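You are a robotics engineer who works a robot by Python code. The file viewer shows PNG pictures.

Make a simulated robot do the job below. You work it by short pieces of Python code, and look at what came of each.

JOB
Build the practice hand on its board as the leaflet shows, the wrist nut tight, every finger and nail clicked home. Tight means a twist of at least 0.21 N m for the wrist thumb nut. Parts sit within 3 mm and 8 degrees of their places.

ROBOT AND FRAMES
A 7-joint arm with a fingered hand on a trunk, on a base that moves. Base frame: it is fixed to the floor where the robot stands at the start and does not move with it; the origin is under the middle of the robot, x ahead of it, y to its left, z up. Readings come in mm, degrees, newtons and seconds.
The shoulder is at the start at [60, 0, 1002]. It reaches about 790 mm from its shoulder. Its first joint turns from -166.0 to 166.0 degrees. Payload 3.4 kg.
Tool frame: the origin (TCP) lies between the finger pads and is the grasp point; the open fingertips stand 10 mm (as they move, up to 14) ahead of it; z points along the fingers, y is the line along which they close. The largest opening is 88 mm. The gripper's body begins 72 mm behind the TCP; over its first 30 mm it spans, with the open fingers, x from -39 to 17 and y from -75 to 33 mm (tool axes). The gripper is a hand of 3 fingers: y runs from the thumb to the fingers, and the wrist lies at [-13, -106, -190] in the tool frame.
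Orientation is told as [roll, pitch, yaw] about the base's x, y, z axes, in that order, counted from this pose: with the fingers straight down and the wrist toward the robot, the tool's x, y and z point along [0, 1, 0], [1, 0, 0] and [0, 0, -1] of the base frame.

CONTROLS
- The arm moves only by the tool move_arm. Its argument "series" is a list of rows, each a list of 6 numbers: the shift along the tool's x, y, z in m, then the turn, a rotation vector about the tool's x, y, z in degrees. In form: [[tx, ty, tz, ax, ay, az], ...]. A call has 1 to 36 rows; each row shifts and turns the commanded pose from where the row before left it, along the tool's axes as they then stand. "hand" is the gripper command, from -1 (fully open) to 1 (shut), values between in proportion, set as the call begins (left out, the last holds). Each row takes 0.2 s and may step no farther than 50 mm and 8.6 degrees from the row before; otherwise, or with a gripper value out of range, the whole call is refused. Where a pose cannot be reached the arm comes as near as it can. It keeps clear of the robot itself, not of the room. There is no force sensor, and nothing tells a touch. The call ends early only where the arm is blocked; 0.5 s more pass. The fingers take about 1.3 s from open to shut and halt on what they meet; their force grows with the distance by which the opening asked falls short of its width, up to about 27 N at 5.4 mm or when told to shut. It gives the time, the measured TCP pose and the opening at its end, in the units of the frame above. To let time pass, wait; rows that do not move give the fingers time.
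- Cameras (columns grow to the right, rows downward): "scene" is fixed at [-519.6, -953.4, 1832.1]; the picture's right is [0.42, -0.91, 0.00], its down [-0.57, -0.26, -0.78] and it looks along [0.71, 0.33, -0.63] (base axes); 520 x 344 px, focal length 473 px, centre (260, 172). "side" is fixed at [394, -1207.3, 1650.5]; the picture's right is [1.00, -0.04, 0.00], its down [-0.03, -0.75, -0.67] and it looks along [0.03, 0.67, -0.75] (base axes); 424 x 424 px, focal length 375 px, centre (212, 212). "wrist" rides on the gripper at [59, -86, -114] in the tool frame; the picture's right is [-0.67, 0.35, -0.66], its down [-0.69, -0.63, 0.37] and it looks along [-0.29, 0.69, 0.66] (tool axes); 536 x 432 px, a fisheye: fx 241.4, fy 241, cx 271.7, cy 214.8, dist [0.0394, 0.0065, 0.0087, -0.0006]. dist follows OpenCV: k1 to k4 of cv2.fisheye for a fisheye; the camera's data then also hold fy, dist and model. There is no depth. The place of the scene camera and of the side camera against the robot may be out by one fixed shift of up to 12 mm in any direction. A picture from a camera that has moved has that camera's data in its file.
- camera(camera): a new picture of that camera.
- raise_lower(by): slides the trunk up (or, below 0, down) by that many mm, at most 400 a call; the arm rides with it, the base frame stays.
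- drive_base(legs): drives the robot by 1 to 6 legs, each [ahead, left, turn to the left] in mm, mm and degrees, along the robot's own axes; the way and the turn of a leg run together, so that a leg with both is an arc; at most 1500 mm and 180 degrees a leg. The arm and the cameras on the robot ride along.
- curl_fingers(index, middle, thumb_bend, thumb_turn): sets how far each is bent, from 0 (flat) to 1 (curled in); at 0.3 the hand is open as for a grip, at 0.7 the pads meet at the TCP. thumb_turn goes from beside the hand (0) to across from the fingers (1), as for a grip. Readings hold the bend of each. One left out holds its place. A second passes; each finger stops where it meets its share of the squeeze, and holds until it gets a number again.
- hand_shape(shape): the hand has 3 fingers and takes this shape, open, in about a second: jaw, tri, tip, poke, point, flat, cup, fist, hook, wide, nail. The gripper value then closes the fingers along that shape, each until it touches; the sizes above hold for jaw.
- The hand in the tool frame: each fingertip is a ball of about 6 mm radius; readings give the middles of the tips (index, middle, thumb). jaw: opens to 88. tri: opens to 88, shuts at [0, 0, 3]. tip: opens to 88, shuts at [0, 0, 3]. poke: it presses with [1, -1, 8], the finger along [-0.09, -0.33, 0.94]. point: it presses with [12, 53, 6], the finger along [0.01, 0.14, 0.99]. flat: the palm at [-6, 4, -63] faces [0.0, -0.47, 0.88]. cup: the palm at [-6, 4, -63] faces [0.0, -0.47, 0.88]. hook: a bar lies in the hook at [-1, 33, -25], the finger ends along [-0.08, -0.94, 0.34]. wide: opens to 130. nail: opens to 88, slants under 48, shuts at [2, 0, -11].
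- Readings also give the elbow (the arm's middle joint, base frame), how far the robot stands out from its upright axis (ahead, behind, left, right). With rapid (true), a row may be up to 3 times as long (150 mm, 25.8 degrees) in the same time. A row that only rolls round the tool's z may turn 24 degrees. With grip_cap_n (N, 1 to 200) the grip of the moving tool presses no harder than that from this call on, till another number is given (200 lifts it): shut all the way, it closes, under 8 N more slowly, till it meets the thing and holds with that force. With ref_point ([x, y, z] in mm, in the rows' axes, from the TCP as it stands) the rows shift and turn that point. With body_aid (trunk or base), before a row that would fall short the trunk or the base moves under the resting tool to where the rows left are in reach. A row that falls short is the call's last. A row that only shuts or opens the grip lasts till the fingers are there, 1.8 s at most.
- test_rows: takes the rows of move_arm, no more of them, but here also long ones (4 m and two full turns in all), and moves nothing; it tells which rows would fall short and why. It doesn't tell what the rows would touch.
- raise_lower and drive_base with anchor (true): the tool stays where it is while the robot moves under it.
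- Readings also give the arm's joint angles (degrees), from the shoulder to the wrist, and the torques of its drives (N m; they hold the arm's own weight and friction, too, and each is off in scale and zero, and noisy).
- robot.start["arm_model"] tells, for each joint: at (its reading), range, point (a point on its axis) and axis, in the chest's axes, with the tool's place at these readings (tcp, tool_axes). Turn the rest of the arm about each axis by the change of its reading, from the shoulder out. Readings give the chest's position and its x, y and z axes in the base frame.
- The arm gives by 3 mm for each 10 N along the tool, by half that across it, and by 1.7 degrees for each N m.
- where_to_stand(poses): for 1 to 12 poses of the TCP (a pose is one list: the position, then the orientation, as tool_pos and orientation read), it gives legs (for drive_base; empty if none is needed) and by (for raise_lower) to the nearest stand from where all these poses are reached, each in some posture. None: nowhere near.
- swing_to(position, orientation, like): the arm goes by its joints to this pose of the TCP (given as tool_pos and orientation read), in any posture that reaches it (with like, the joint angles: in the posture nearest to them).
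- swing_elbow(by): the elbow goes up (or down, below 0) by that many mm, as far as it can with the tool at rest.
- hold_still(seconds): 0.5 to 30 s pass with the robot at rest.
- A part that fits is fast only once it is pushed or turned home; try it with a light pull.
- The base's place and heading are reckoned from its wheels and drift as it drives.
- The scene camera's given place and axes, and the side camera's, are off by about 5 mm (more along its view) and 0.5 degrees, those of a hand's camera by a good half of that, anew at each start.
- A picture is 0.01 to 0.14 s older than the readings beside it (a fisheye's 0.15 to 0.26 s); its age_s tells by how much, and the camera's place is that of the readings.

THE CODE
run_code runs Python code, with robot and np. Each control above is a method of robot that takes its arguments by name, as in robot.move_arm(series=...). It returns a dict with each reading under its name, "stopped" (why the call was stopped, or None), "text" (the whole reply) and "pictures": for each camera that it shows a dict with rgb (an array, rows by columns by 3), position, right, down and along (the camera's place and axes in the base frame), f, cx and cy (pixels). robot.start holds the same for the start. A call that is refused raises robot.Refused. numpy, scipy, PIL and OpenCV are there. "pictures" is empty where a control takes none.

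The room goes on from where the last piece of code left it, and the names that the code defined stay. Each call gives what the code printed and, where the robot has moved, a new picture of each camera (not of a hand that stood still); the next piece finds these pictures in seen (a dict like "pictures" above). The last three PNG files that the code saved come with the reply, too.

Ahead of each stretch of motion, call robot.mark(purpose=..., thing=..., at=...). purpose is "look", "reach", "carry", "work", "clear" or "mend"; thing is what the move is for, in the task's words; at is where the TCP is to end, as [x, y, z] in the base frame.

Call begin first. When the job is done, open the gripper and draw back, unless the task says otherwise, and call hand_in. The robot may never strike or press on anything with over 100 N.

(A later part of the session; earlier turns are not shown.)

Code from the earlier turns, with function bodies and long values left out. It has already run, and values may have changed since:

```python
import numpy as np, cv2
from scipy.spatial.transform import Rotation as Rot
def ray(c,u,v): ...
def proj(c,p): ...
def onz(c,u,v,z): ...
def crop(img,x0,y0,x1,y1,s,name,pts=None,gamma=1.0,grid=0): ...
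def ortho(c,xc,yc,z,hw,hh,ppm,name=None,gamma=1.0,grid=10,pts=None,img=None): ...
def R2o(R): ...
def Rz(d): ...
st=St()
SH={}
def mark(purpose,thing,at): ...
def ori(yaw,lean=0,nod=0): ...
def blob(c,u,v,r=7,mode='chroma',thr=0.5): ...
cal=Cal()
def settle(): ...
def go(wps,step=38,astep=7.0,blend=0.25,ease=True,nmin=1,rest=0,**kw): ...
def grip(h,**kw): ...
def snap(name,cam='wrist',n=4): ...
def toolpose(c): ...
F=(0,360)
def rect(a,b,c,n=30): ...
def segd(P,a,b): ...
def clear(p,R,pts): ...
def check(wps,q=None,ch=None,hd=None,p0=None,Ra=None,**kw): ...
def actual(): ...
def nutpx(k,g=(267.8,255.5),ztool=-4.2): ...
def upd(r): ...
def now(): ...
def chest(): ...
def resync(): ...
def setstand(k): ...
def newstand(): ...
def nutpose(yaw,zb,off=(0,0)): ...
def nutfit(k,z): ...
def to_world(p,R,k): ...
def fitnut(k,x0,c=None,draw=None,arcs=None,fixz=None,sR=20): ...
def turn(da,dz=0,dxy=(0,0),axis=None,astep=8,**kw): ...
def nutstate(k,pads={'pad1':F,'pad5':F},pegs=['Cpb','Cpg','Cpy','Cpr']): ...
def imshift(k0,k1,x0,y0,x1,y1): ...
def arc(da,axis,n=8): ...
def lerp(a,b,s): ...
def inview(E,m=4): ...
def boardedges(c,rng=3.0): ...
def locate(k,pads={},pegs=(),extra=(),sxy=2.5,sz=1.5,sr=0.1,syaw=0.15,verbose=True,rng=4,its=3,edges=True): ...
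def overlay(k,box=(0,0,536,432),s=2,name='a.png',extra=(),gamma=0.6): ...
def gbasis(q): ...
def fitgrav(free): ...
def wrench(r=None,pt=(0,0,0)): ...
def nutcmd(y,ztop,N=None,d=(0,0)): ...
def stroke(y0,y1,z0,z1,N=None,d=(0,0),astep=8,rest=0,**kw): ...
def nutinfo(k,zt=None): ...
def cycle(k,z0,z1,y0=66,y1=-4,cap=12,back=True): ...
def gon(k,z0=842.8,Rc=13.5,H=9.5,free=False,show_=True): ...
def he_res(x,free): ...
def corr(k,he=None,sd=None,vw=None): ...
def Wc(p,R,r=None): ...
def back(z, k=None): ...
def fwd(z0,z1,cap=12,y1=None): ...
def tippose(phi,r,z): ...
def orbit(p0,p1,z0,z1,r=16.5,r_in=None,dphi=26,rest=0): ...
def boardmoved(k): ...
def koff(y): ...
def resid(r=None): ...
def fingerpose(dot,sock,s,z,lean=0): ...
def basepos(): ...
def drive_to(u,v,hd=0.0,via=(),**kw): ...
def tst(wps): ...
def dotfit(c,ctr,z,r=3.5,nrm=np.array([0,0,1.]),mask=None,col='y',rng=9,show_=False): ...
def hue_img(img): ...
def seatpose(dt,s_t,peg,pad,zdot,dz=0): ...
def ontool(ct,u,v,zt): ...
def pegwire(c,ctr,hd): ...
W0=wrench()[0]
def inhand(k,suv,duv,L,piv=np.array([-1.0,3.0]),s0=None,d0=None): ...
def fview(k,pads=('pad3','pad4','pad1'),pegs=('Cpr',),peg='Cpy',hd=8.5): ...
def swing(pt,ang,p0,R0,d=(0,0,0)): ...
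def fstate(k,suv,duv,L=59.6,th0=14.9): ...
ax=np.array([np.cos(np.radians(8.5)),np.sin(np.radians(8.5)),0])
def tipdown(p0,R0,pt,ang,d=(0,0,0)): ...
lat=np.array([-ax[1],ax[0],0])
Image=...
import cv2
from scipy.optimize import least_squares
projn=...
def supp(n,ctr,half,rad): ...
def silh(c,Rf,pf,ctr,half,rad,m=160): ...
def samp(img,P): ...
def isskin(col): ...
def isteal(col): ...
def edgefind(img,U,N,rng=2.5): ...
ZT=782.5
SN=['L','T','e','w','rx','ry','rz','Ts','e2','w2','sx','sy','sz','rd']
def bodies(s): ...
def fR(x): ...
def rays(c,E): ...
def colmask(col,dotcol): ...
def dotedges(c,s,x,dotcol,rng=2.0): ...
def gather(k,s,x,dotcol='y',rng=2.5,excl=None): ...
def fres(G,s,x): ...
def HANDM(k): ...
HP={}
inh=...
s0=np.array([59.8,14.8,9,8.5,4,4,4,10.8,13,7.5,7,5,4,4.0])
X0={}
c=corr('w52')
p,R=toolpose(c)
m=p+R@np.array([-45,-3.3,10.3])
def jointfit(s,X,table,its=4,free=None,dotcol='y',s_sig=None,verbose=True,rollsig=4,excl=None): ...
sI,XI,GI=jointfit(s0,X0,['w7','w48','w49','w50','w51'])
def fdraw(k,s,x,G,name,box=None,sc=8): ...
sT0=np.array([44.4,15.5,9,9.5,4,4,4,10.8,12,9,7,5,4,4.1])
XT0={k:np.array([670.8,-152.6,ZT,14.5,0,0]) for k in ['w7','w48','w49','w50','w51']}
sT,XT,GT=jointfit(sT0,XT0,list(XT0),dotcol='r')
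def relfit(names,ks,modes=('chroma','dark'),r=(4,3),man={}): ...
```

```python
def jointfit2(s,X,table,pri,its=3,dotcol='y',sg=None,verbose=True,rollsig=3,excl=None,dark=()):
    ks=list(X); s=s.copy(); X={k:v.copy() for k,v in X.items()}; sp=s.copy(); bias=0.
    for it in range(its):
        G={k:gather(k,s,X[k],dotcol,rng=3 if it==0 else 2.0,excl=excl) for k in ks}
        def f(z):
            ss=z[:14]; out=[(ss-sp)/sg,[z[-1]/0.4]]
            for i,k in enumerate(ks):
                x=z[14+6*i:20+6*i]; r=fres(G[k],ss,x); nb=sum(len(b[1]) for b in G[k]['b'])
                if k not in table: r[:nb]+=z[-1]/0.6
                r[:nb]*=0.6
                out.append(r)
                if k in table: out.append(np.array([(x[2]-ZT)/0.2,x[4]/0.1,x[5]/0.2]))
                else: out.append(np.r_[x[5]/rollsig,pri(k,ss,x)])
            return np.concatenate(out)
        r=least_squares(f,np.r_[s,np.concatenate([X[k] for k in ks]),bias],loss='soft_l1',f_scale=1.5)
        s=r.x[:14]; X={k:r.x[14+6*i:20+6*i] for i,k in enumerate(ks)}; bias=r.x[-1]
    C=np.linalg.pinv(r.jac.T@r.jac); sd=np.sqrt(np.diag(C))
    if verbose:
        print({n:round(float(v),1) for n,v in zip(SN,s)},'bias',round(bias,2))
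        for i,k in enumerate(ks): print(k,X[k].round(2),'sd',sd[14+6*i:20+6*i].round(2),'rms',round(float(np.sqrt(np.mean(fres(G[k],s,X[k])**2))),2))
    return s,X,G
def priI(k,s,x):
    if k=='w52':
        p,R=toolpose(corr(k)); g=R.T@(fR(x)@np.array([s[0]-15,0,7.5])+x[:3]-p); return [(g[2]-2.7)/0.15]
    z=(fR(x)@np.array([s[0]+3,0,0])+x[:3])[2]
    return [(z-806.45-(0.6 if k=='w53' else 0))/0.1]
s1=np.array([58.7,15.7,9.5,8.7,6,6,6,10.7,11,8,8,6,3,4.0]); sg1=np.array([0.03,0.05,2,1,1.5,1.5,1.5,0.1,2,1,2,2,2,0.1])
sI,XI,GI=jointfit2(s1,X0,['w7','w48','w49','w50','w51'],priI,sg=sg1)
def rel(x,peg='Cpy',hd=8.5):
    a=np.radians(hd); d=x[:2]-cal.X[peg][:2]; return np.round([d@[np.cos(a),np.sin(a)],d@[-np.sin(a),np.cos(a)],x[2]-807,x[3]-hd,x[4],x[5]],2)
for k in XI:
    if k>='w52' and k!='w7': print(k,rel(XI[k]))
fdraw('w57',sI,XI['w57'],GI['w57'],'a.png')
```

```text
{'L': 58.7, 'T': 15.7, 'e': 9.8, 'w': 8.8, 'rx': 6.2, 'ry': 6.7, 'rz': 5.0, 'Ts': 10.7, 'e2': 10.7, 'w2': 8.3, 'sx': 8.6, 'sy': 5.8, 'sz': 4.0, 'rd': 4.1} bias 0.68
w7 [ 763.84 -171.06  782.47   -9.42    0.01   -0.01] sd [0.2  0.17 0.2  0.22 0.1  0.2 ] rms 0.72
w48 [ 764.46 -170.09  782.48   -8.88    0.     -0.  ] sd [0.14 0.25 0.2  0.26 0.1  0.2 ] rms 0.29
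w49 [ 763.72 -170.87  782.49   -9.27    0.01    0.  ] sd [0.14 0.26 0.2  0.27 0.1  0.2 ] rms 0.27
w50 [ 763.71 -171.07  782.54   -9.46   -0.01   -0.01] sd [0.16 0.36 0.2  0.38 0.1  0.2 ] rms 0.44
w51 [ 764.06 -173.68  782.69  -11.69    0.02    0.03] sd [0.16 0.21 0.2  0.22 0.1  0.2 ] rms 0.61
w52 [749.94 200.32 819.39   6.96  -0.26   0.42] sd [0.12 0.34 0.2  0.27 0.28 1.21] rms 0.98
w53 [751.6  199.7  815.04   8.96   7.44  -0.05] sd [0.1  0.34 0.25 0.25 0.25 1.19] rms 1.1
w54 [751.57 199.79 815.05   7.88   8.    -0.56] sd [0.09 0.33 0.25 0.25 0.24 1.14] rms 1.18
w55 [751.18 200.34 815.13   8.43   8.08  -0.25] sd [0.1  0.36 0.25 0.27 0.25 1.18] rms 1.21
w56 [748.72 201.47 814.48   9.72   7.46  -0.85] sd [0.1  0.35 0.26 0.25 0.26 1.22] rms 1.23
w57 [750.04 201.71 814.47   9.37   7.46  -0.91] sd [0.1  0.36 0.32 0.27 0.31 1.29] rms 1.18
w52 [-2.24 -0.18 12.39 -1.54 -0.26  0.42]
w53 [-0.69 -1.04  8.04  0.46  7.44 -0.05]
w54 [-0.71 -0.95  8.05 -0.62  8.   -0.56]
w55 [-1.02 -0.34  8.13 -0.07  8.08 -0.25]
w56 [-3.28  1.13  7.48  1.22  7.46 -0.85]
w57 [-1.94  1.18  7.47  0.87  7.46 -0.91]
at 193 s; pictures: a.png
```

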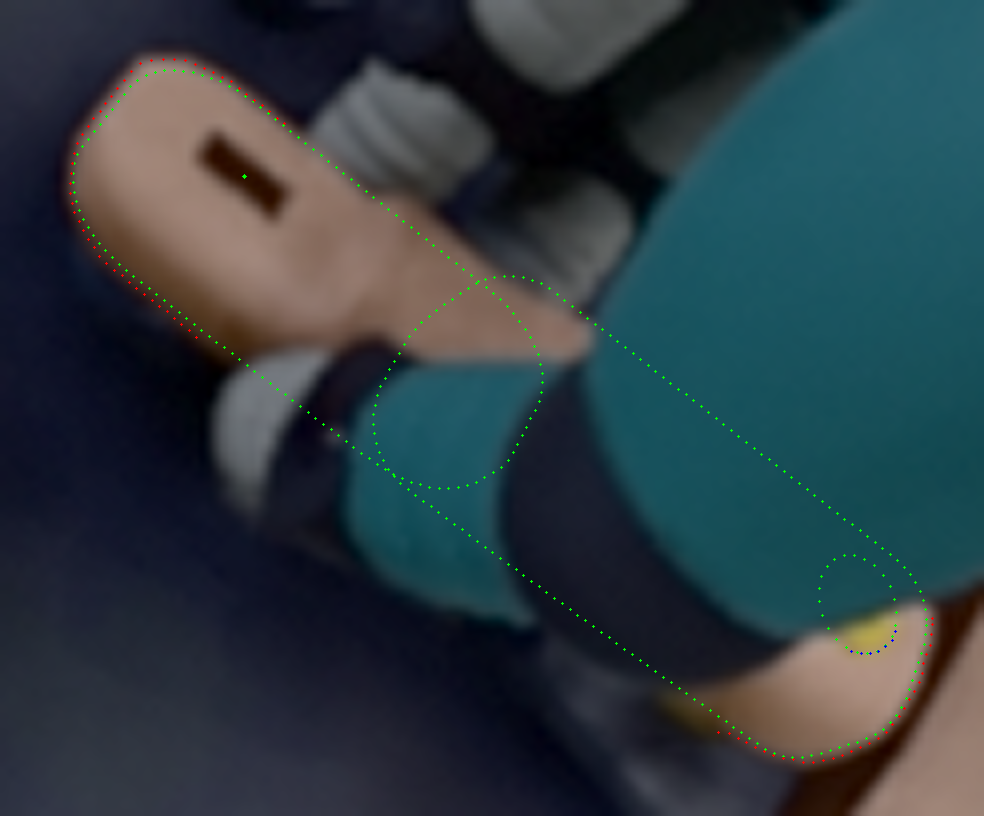

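```python
P2,R2=st.cp.copy(),st.cR.copy()
pv=P2+R2@np.array([13,0,11.])
w=[tipdown(P2,R2,pv,0.5,0.6*ax-1.0*lat),tipdown(P2,R2,pv,2.5,1.8*ax-1.2*lat+[0,0,0.3])]
print(w[-1][0]-P2,R2o(w[-1][1]))
go(w,step=0.7,nmin=5,rest=3)
snap('w58')
print(st.r['fingertips'],wrench()[0]-W0)
fview('w58')
def track(k,x0,s,pri=None,dotcol='y',bias=0.68,its=3,rollsig=2,poly=None,excl=None):
    HP.setdefault(k,inh if poly is None else poly); x=np.array(x0,float)
    for it in range(its):
        G=gather(k,s,x,dotcol,rng=3.5 if it==0 else 2,excl=excl)
        def f(x):
            r=fres(G,s,x); nb=sum(len(b[1]) for b in G['b']); r[:nb]+=bias/0.6; r[:nb]*=0.6
            return np.r_[r,x[5]/rollsig,pri(k,s,x)]
        x=least_squares(f,x,loss='soft_l1',f_scale=1.5).x
    return x,G
def ontip(k,s,x): return [((fR(x)@np.array([s[0]+3,0,0])+x[:3])[2]-806.45)/0.1]
x,G=track('w58',XI['w57']+[1.5,-0.5,-1,0,-1,0],sI,ontip); XI['w58']=x; print(rel(x)); fdraw('w58',sI,x,G,'a.png')
```

```text
[ 2.37 -0.83 -0.31] [  6.46   0.06 102.31]
t 194.9 stop None p [711.2  194.24 817.05] o [  6.5    0.2  102.36] w 11.2 jaw bend [0.66, 0.67, 0.62, 1.0]
   q [   5.8   62.    22.    70.9   19.5   59.9 -104.2] elbow [ 516.29   13.39 1171.1 ] base [214.45  23.29] 0.7 chest z 1076.5 tq [0.61, -12.59, 1.69, -5.36, 0.24, -0.68, -0.06]
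   read-cmd [-1.14  0.29  1.33] [-0.14  0.01  0.06]
[[6.4, 10.8, 3.1], [-9.4, 10.5, 2.6], [0.5, -12.9, 2.1]] [-4.28 -0.35  1.84]
view w58 [-1.94 -0.78 -0.19  0.02  0.04  0.14] {'pad3': 0.25, 'pad1': 0.1, 'Cpr': 0.47} edges 29 0.23 tool [709.32 193.8  817.05] [  6.55   0.19 102.52]
[0.11 1.2  0.67 2.7  1.13 0.53]
at 195 s; pictures: scene, wrist, side, b.png, c.png, a.png
```

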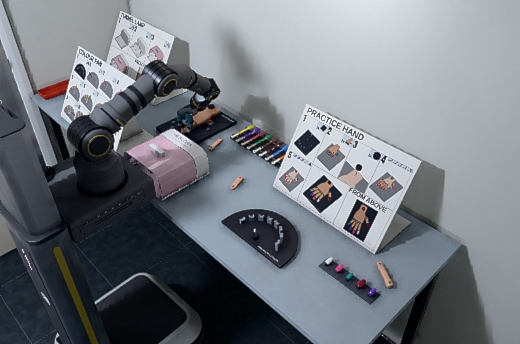

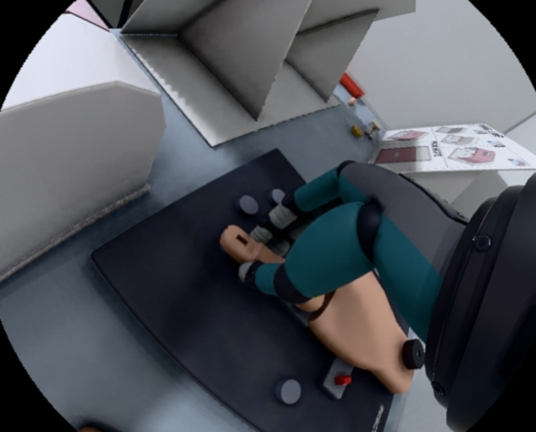

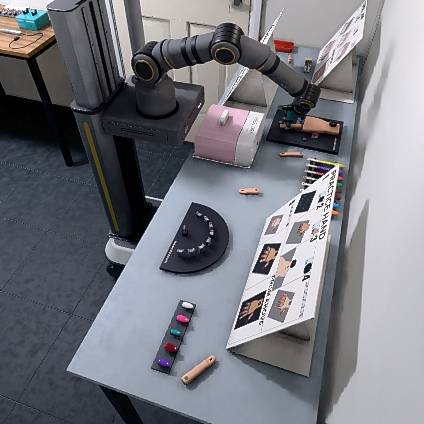

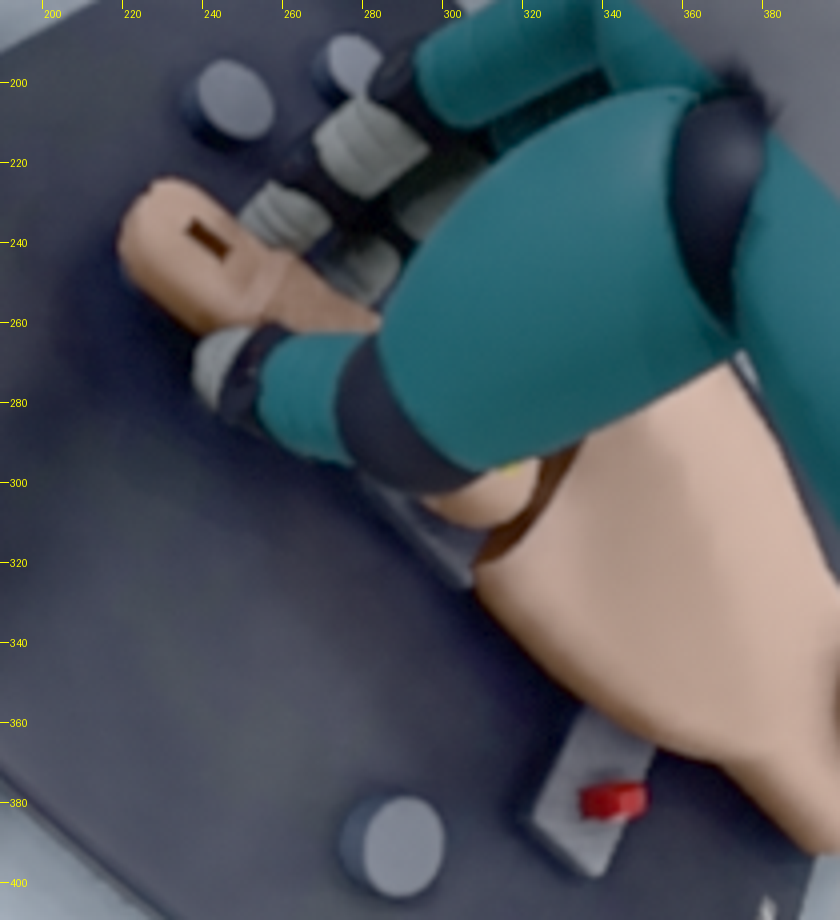

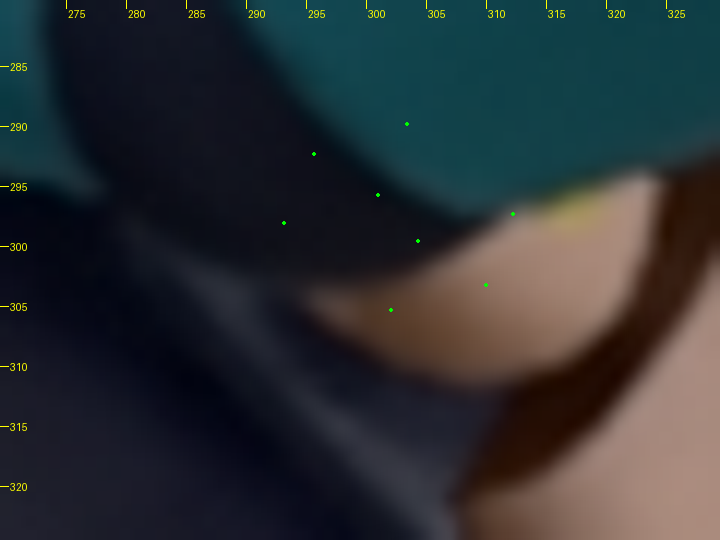

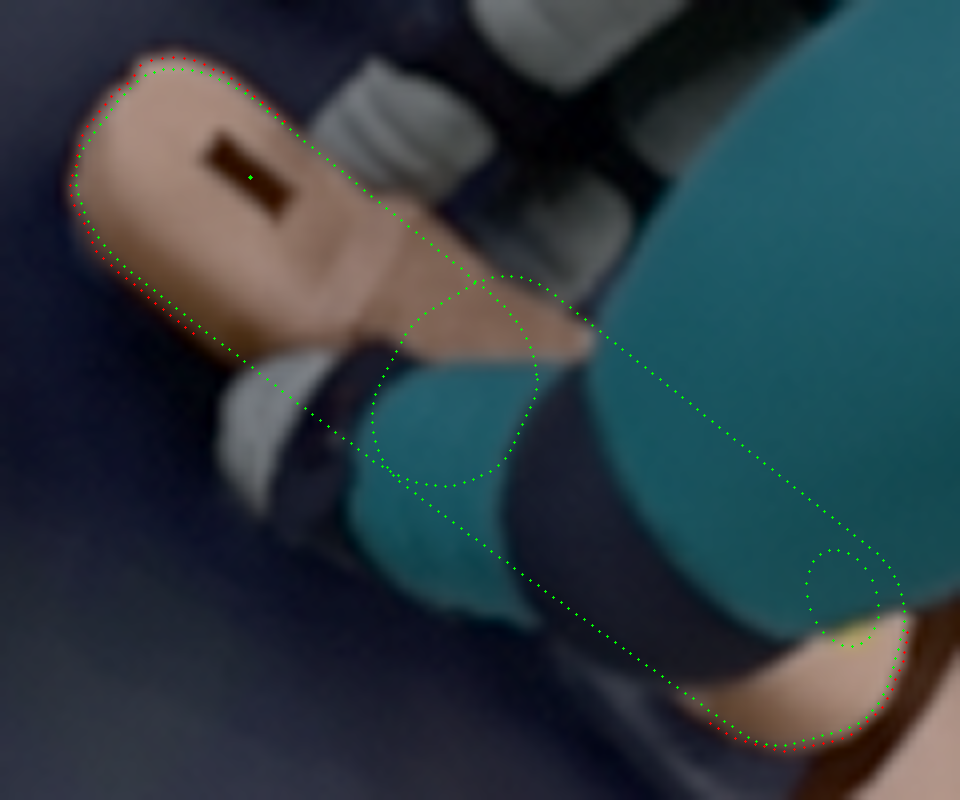

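```python
def axes_(hd):
    a=np.radians(hd); return np.array([np.cos(a),np.sin(a),0]),np.array([-np.sin(a),np.cos(a),0])
mark('clear','index finger',st.cp+[0,0,20])
Rl=ori(98.5)
go([(st.cp+[-0.8,0,0],None)],nmin=2,hand=0.35,quiet=True)
pk=np.array([752.1,200.9,0])+1.0*lat
ph=pk-4*ax+[0,0,822.7+7+9]
p,R=to_world(ph,Rl,'w58'); R=Rl
go([(st.cp+[2,0,16],None),((st.cp*0.7+p*0.3)*[1,1,0]+[0,0,p[2]+2],Rl)],step=14,quiet=True)
mark('reach','index finger',p)
go([(p,Rl)],step=9,nmin=4,rest=3,hand=1,grip_cap_n=27)
snap('w59'); print(st.r['fingertips'])
W1=wrench()[0]
locate('w59',pads={n:F for n in ['pad3','pad4','pad5','pad1']},pegs=['Cpr'])
overlay('w59')
c=corr('w59'); crop(c['rgb'],120,130,350,360,4,'b.png',gamma=0.6,grid=20)
```

```text
t 199.8 stop None p [751.1  200.73 837.85] o [ 0.2   0.   98.56] w 0.0 jaw bend [0.72, 0.72, 0.73, 1.0]
   q [   5.9   61.5   22.9   66.9   20.4   56.8 -103.5] elbow [ 514.65   17.16 1174.  ] base [214.45  23.29] 0.7 chest z 1076.4 tq [-0.23, -12.28, 2.47, -4.29, 0.34, 0.08, 0.03]
   read-cmd [ 0.09 -0.71  0.47] [-0.03  0.2   0.06]
[[5.4, -0.5, 1.5], [-10.8, 0.4, 1.5], [-1.3, 0.7, 0.5]]
view w59 [-1.84 -0.58  0.43 -0.    0.02  0.12] {'pad3': 0.26, 'pad4': 0.33, 'pad5': 0.11, 'pad1': 0.16, 'Cpr': 0.27} edges 41 0.6 tool [749.44 199.96 838.31] [ 0.25  0.04 98.62]
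at 200 s; pictures: scene, wrist, side, a.png, b.png
```

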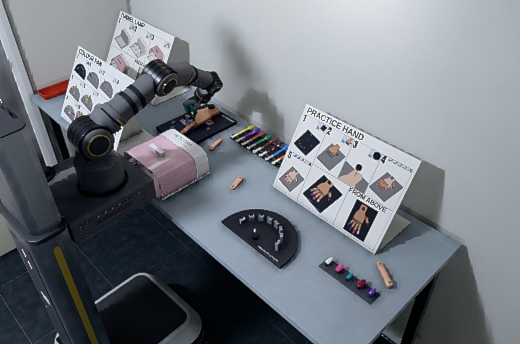

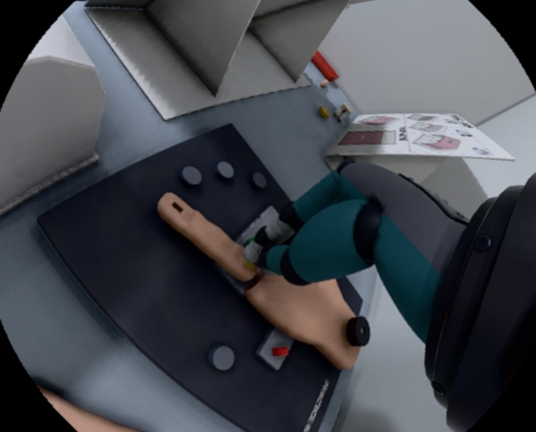

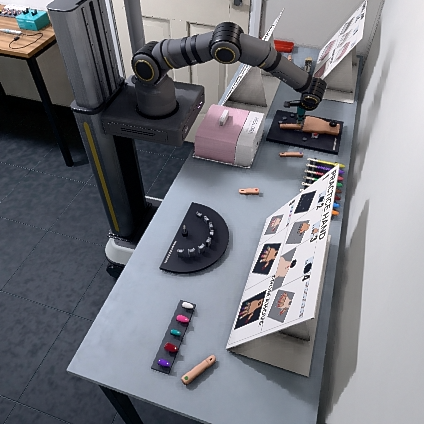

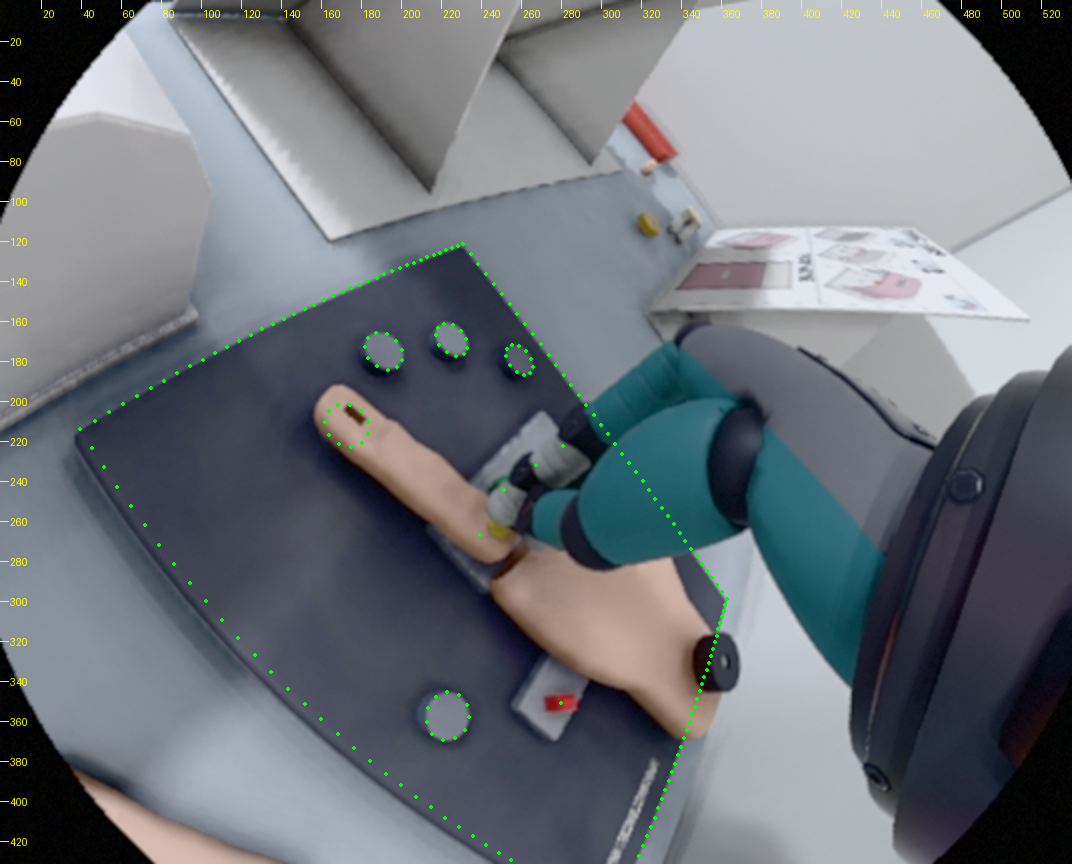

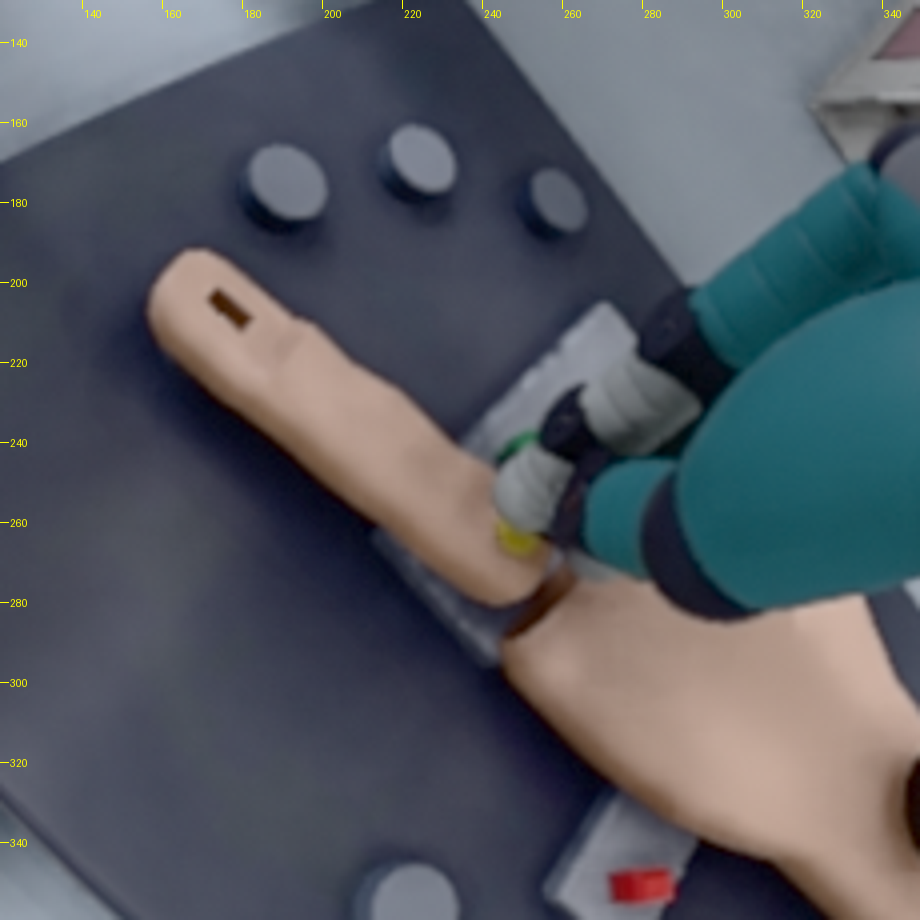

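```python
shut=[[(242,252),(250,240),(262,222),(300,200),(330,280),(285,280),(266,268),(256,266),(246,261)]]
x,G=track('w59',np.array([752.1,201.8,807.7,9.5,1,0]),sI,ontip,poly=shut); XI['w59']=x; print(x,rel(x)); fdraw('w59',sI,x,G,'a.png')
print(fR(x)@np.array([sI[0],0,sI[7]])+x[:3],cal.X['pad2'])
```

```text
[751.46 202.   805.91  11.37  -0.51  -0.46] [-0.49  1.26 -1.09  2.87 -0.51 -0.46]
[694.02 190.37 817.16] [694.21 192.09 806.44]
at 200 s; pictures: a.png
```

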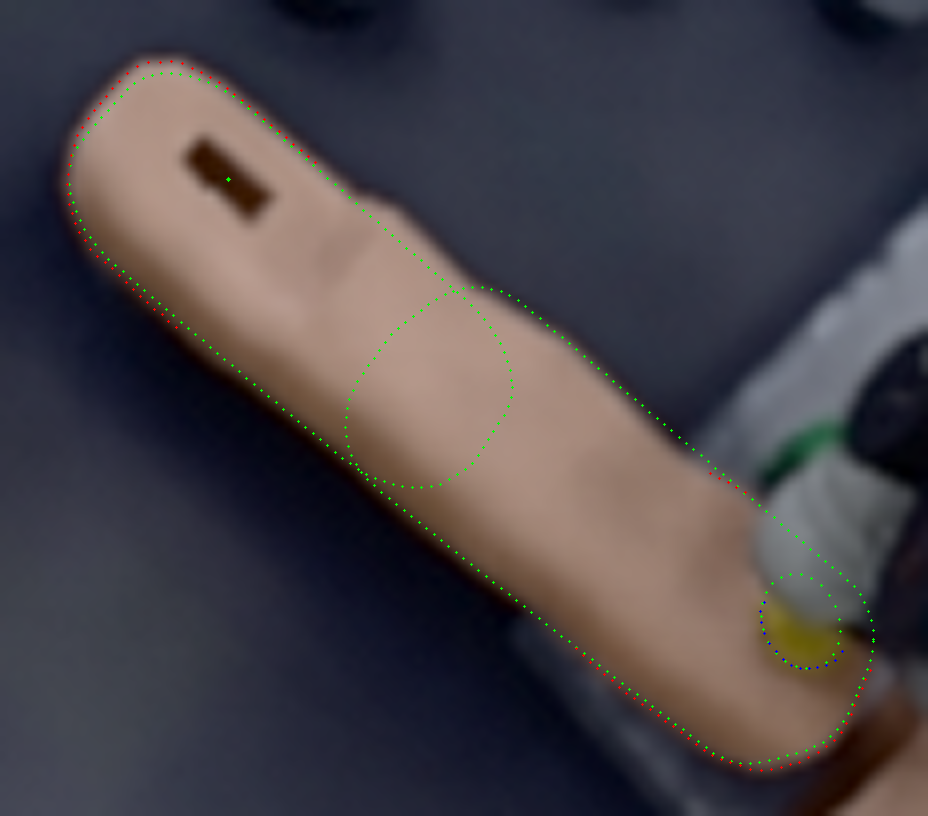

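```python
pt=pk-5.5*ax+[0,0,830.0]
p,R=to_world(pt,Rl,'w59'); PP=p.copy(); print(p-st.cp)
mark('work','index finger',p+[0,0,-4])
go([(p+[0,0,2],None),(p+[0,0,-4],None)],step=2.5,rest=3)
snap('w60'); print(st.r['fingertips'],wrench()[0]-W1)
def chk(k,x0,s=sI,pads=('pad3','pad4','pad5','pad1'),pegs=('Cpr',),peg='Cpy',hd=8.5,dotcol='y',poly=shut,pri=None):
    locate(k,pads={n:F for n in pads},pegs=list(pegs))
    x,G=track(k,x0,s,pri or ontip,poly=poly,dotcol=dotcol); print(x.round(2),rel(x,peg,hd),'sock',(fR(x)@np.array([s[0],0,s[7]])+x[:3]).round(2)); fdraw(k,s,x,G,'a.png'); return x
XI['w60']=chk('w60',XI['w59'])
```

```text
[-2.93  1.12 -8.31]
t 201.9 stop None p [747.52 203.08 832.55] o [ 0.1  -0.2  98.36] w 0.0 jaw bend [0.72, 0.72, 0.74, 1.0]
   q [   5.9   62.    23.1   67.6   20.5   55.4 -104. ] elbow [ 518.72   15.52 1170.2 ] base [214.55  23.32] 0.7 chest z 1076.1 tq [-0.49, -6.98, 0.43, -1.43, -0.59, -0.14, -0.05]
   read-cmd [-0.56  0.51  7.48] [ 0.18  0.13 -0.14]
[[4.7, -2.0, 1.3], [-9.5, 0.0, 0.7], [-0.6, 1.7, 0.9]] [ 0.45 -0.17 11.07]
view w60 [-2.77 -0.32  0.96  0.02  0.05  0.19] {'pad3': 0.3, 'pad4': 0.38, 'pad5': 0.04, 'pad1': 0.14, 'Cpr': 0.23} edges 42 0.49 tool [746.57 202.34 832.04] [-0.04 -0.06 98.54]
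[751.4  201.8  806.52  11.17   0.06  -0.35] [-0.59  1.07 -0.48  2.67  0.06 -0.35] sock [693.81 190.36 817.19]
at 202 s; pictures: scene, wrist, side, a.png
```

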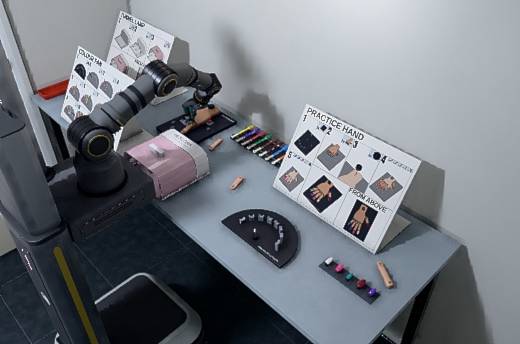

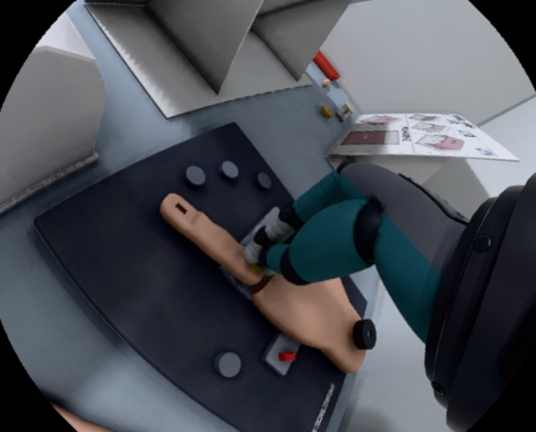

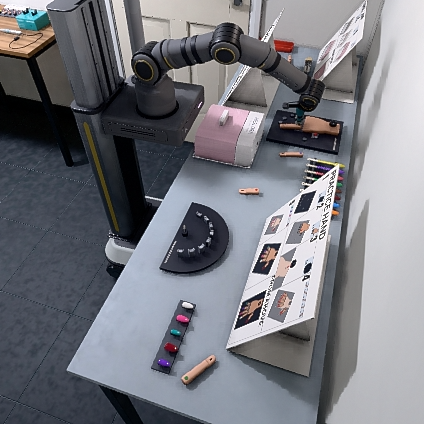

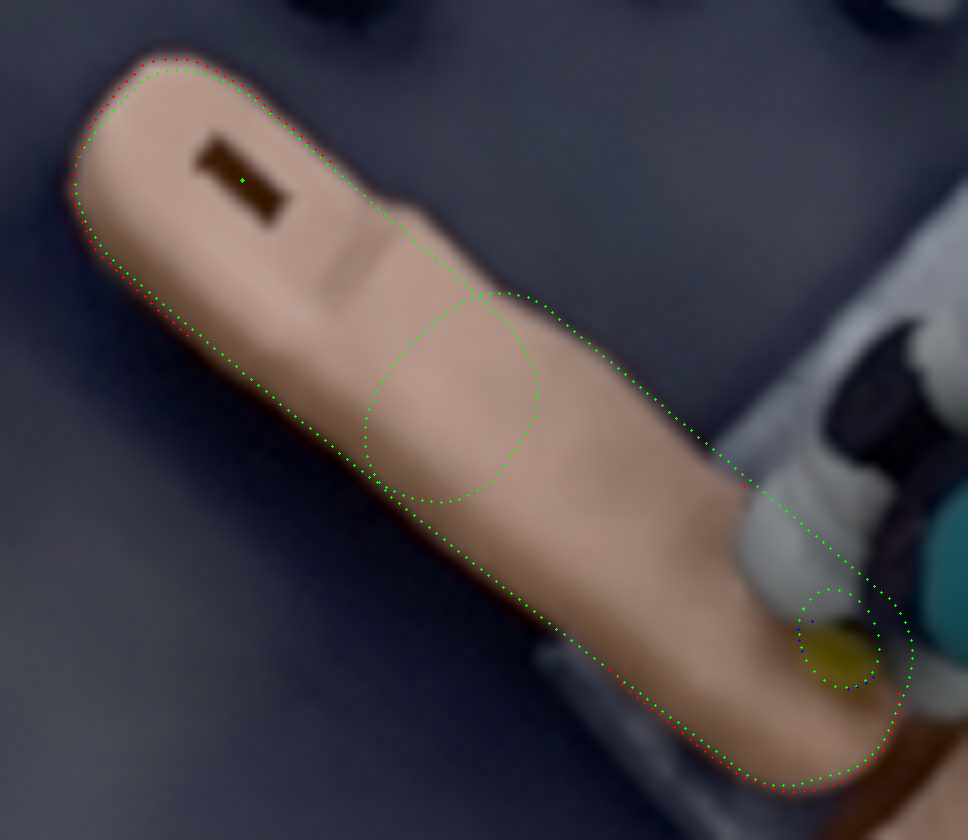

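```python
go([(PP+[0,0,-11],None)],step=3,rest=3)
snap('w61'); print(st.r['fingertips'],wrench()[0]-W1)
XI['w61']=chk('w61',XI['w60'])
print(imshift('w60','w61',150,190,215,240), imshift('w60','w61',215,260,255,300), imshift('w60','w61',265,335,310,380), imshift('w60','w61',180,160,245,190))
```

```text
t 203.4 stop None p [747.39 203.46 832.35] o [-0.2  -0.2  98.26] w 0.0 jaw bend [0.72, 0.72, 0.74, 1.0]
   q [   5.8   62.3   23.2   67.3   20.5   55.3 -104. ] elbow [ 516.62   14.25 1169.1 ] base [214.45  23.29] 0.7 chest z 1075.6 tq [-0.92, 0.14, -2.25, 1.71, -1.82, -1.05, -0.24]
   read-cmd [-0.69  0.89 14.28] [ 0.23 -0.17 -0.24]
[[4.5, -3.0, 0.8], [-9.0, -0.8, 1.5], [-2.0, 1.7, 0.2]] [-1.64 -1.66 27.32]
view w61 [-1.15 -1.    1.22  0.01  0.02  0.11] {'pad3': 0.27, 'pad4': 0.39, 'pad5': 0.06, 'pad1': 0.16, 'Cpr': 0.16} edges 41 0.51 tool [746.48 202.66 831.83] [-0.24 -0.19 98.45]
[751.43 201.83 806.43  11.22  -0.02  -0.37] [-0.55  1.09 -0.57  2.72 -0.02 -0.37] sock [693.86 190.34 817.19]
(array([-0.25,  0.24]), 0.999) (array([-0.09,  0.42]), 0.996) (array([-0.1 ,  0.35]), 0.996) (array([-0.34,  0.05]), 0.998)
at 203 s; pictures: scene, wrist, side, a.png
```

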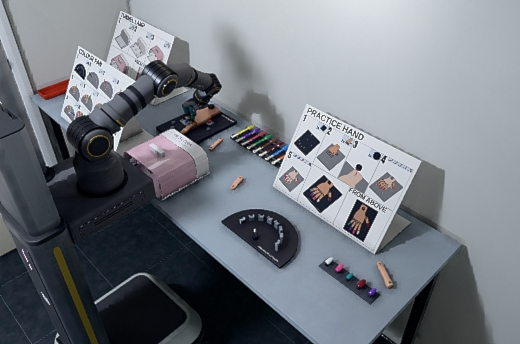

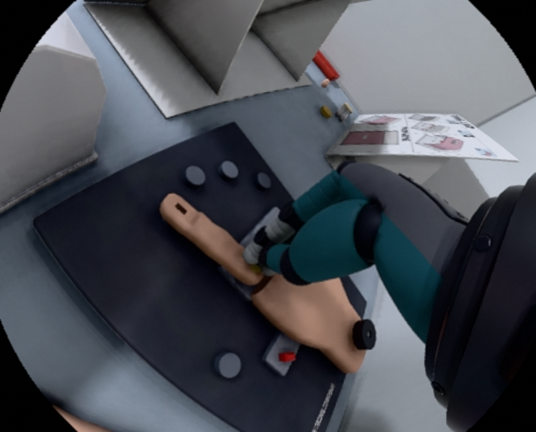

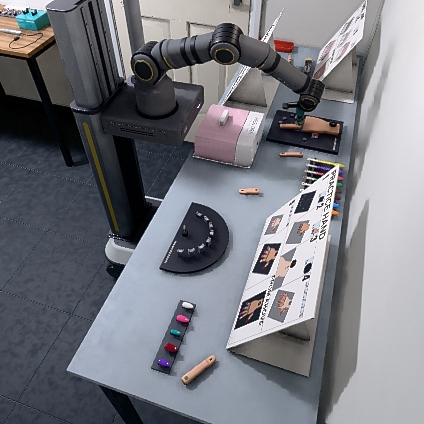

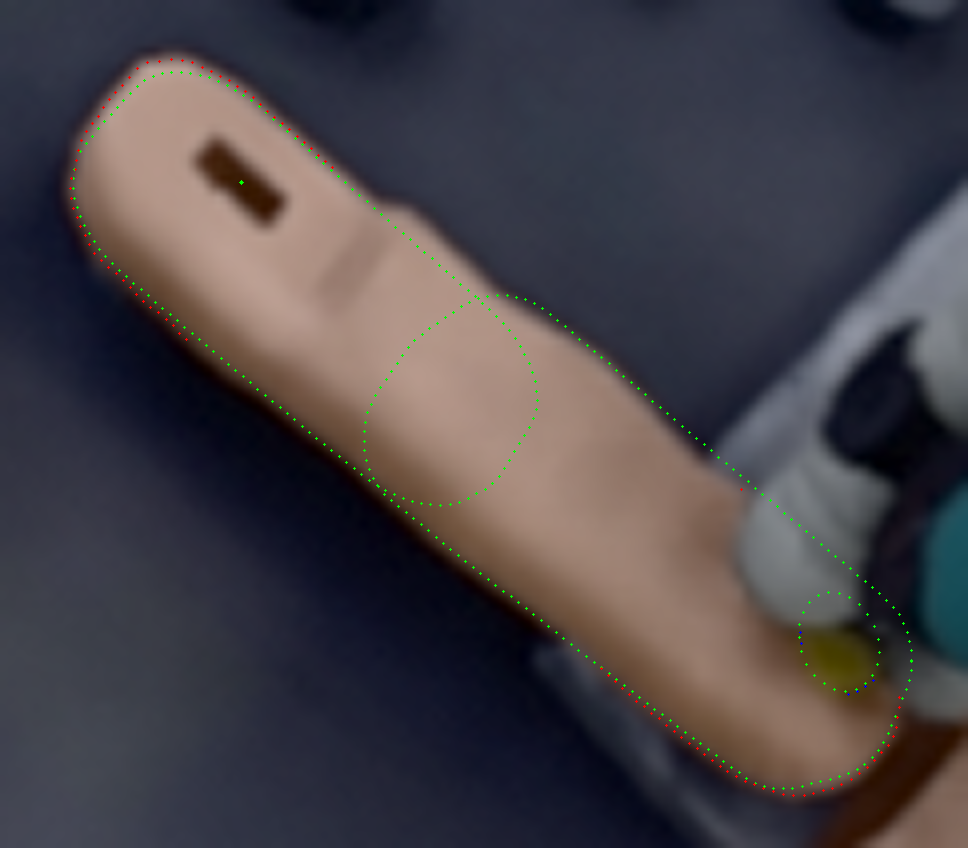

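```python
fa,fl=axes_(10.5)
g=np.array([751.8,201.4,0])-25*fa+0.8*fl+[0,0,818.5]
Rg=ori(100.5)
p=g+(PP-pt)+[0,-0.3,0]
mark('reach','index finger',p)
go([(PP+[0,0,6],None)],step=9,quiet=True)
go([((PP+p)/2*[1,1,0]+[0,0,PP[2]+7],Rg),(p+[0,0,13],Rg),(p,Rg)],step=6,hand=0.38,quiet=True)
grip(1,grip_cap_n=5); settle()
snap('w62'); W2=wrench()[0]; print(st.r['fingertips'])
mark('work','index finger',p+[0,0,6])
go([(p+[0,0,6],None)],step=2,rest=3)
snap('w63'); print(st.r['fingertips'],wrench()[0]-W2)
for k in ['w62','w63']:
    locate(k,pads={n:F for n in ['pad3','pad4','pad1']},pegs=['Cpr'])
    c=corr(k); u=proj(c,[693.86,190.34,817.19]); b=blob(c,u[0],u[1],7,'dark'); print(k,u,b,onz(c,b[0],b[1],817.19))
a_=crop(SH['w62']['rgb'],170,180,350,360,4,'a.png',gamma=0.6,grid=20); b_=crop(SH['w63']['rgb'],170,180,350,360,4,'b.png',gamma=0.6,grid=20)
```

```text
t 208.0 stop None p [728.44 199.77 818.95] o [  0.2    0.1  100.46] w 13.3 jaw bend [0.67, 0.66, 0.61, 1.0]
   q [   7.7   60.6   24.1   73.8   20.2   52.9 -107.1] elbow [ 516.99    8.98 1178.1 ] base [214.45  23.29] 0.7 chest z 1076.5 tq [0.02, -11.98, 2.42, -4.49, 0.29, -0.1, 0.03]
   read-cmd [-0.2   0.95  1.38] [-0.13  0.18 -0.04]
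[[5.2, 10.7, 2.8], [-8.4, 9.9, 2.5], [-0.2, -15.7, 2.7]]
t 210.1 stop None p [727.69 199.5  822.25] o [  0.2    0.1  100.46] w 13.5 jaw bend [0.67, 0.66, 0.61, 1.0]
   q [   7.7   60.1   24.2   73.9   20.2   53.2 -106.8] elbow [ 512.37    9.16 1178.7 ] base [214.45  23.29] 0.7 chest z 1076.5 tq [0.32, -14.42, 3.01, -5.7, 0.62, -0.11, 0.01]
   read-cmd [-0.95  0.68 -1.32] [-0.13  0.18 -0.04]
[[5.2, 10.7, 2.8], [-8.4, 9.9, 2.5], [-0.2, -15.7, 2.7]] [-0.47 -0.38 -4.28]
view w62 [-1.    0.62  0.33  0.04 -0.02  0.22] {'pad3': 0.25, 'pad4': 0.23, 'pad1': 0.14, 'Cpr': 0.51} edges 39 0.41 tool [726.88 198.74 818.7 ] [  0.23   0.06 100.59]
w62 [216.93 221.14] [217.53 221.19] [694.1  190.66 817.19]
view w63 [-0.6  -0.15  0.18  0.02 -0.03  0.18] {'pad3': 0.22, 'pad4': 0.3, 'pad1': 0.11, 'Cpr': 0.4} edges 39 0.49 tool [727.28 198.7  822.46] [  0.32   0.02 100.61]
w63 [213.38 222.85] [213.95 223.08] [694.18 190.57 817.19]
at 210 s; pictures: scene, wrist, side, a.png, b.png
```

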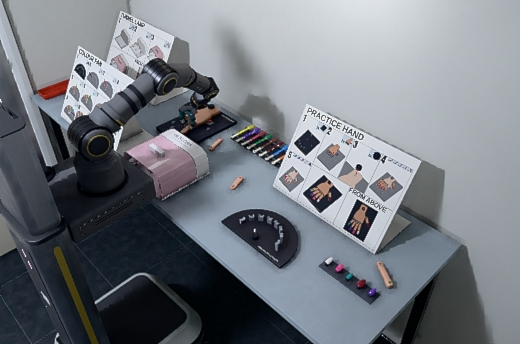

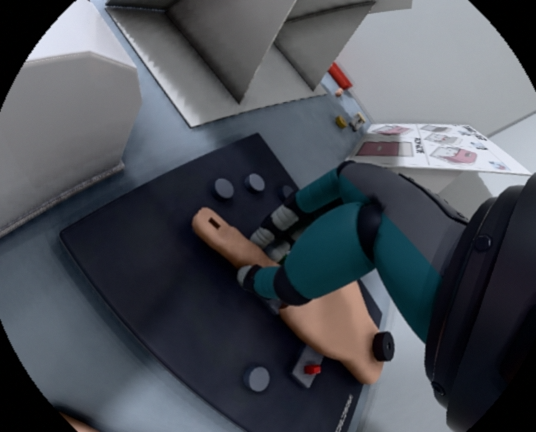

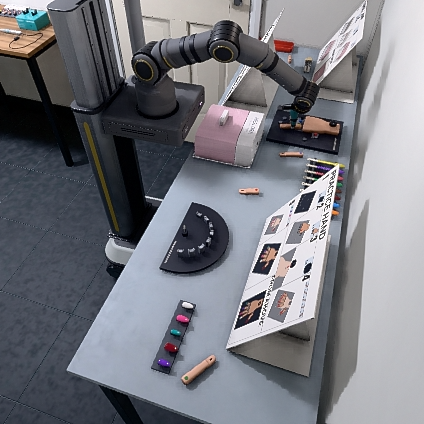

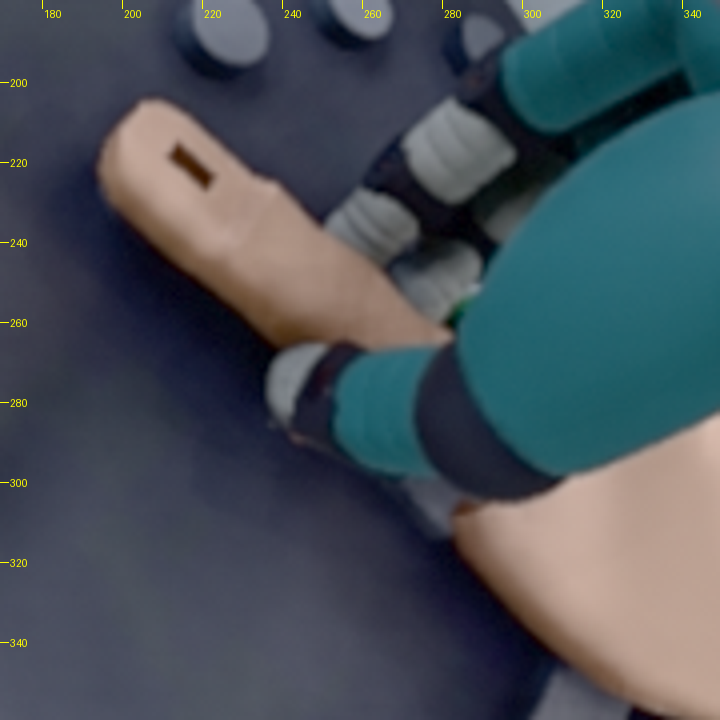

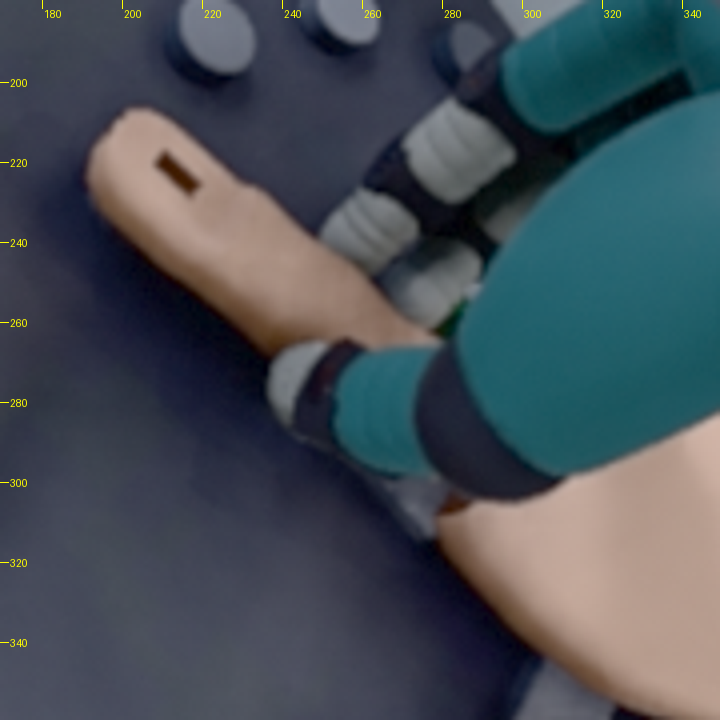

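```python
ortho(corr('w59'),800,180,812,60,50,8,'a.png',gamma=0.6)
ta,tl=axes_(14.5)
gT=np.array([670.9,-152.4,0])-30*ta+[0,0,793.5]; RT=ori(14.5-90)
print(gT)
wps=[(st.cp+[0,0,30],None),(np.array([715,130,880]),ori(70)),(np.array([670,-100,885]),ori(-45)),(gT+[0,0,60],RT),(gT+[0,0,22],RT)]
print(check(wps+[(gT,RT)])); tst(wps+[(gT,RT)])
```

```text
[ 641.86 -159.91  793.5 ]
min clearance 42 ('wrist', 'lamp') at [642.0, -160.0, 794.0] | end 42 ('wrist', 'lamp') ik err 0.0 q [ 45.  45.  31. 118.  81. -50. -40.] elbow [ 434. -107. 1242.]
[ 44.7   45.22  31.47 118.43  80.7  -49.81 -39.89]
every row is in reach
at 210 s; pictures: scene, wrist, side, a.png
```

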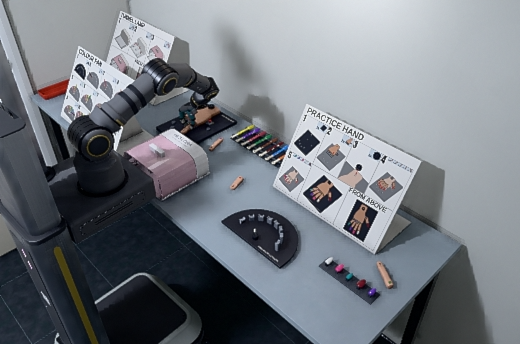

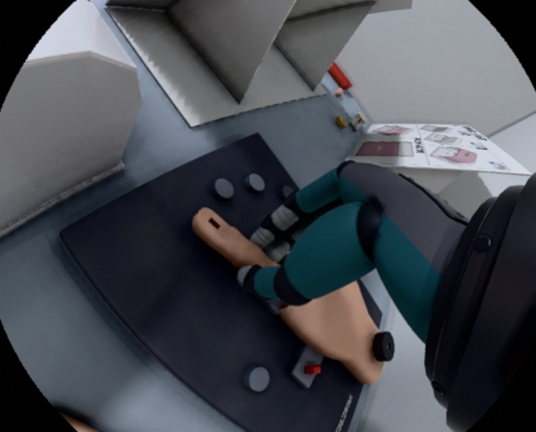

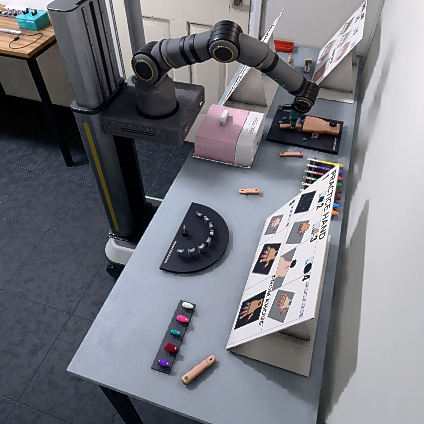

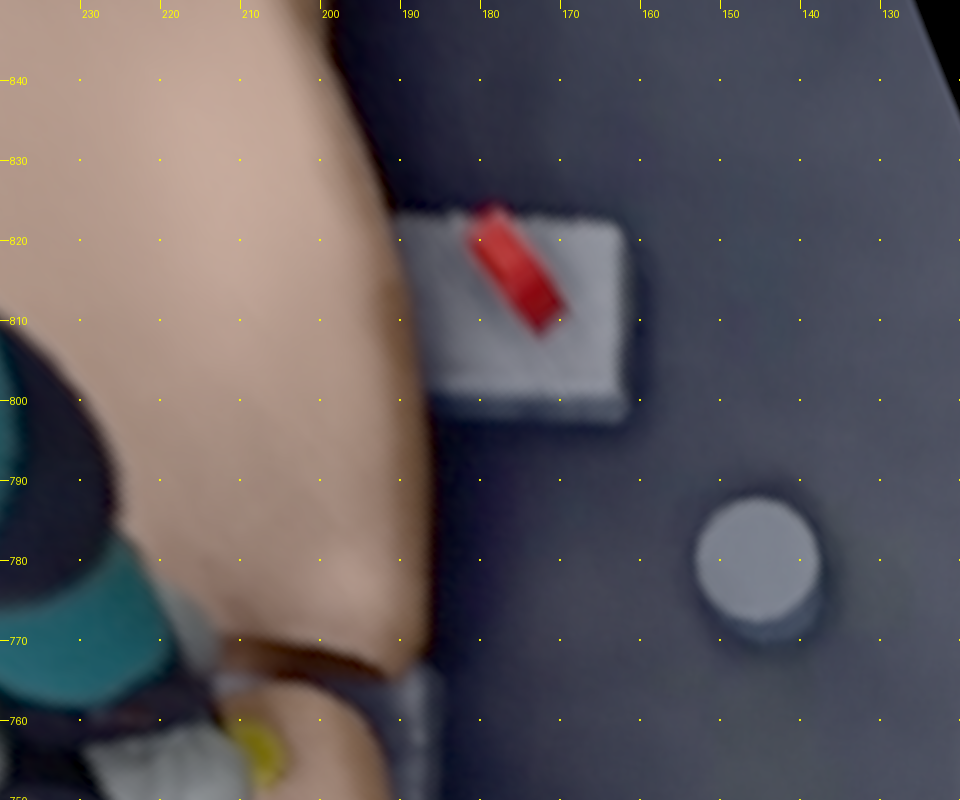

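```python
gT=np.array([670.9,-152.4,0])-29*ta+[0,0,793.5]
mark('clear','index finger',st.cp+[0,0,30])
go([(st.cp+[0,0,-3],None)],nmin=2,hand=0.38,quiet=True)
go([(st.cp+[0,0,26],None)],step=14,quiet=True)
mark('reach','thumb',gT)
wps=[(np.array([715,140,878]),ori(72)),(np.array([670,-100,885]),ori(-45)),(gT+[0,0,60],RT),(gT+[0,0,24],RT)]
go(wps,rest=3,hand=0.23)
snap('w64'); actual()
c=corr('w64'); crop(c['rgb'],0,0,536,432,2,'a.png',gamma=0.7,pts=[proj(c,cal.X[n]) for n in ['Atr','Ats','fanpost','stripc']],grid=20)
```

```text
t 218.7 stop None p [ 640.55 -160.56  819.75] o [  0.1    0.1  -75.44] w 33.7 jaw bend [0.55, 0.54, 0.56, 1.0]
   q [ 49.4  41.7  36.7 120.   83.8 -51.1 -44.4] elbow [ 412.56 -104.62 1254.5 ] base [214.45  23.29] 0.7 chest z 1076.5 tq [-0.37, -8.73, 2.42, -2.84, -0.23, -0.41, 0.03]
   read-cmd [-2.27 -0.9   2.25] [ 0.12 -0.07  0.06]
clearance now (np.float64(59.86639472588695), 'wrist', 'lamp')
at 219 s; pictures: scene, wrist, side, a.png
```

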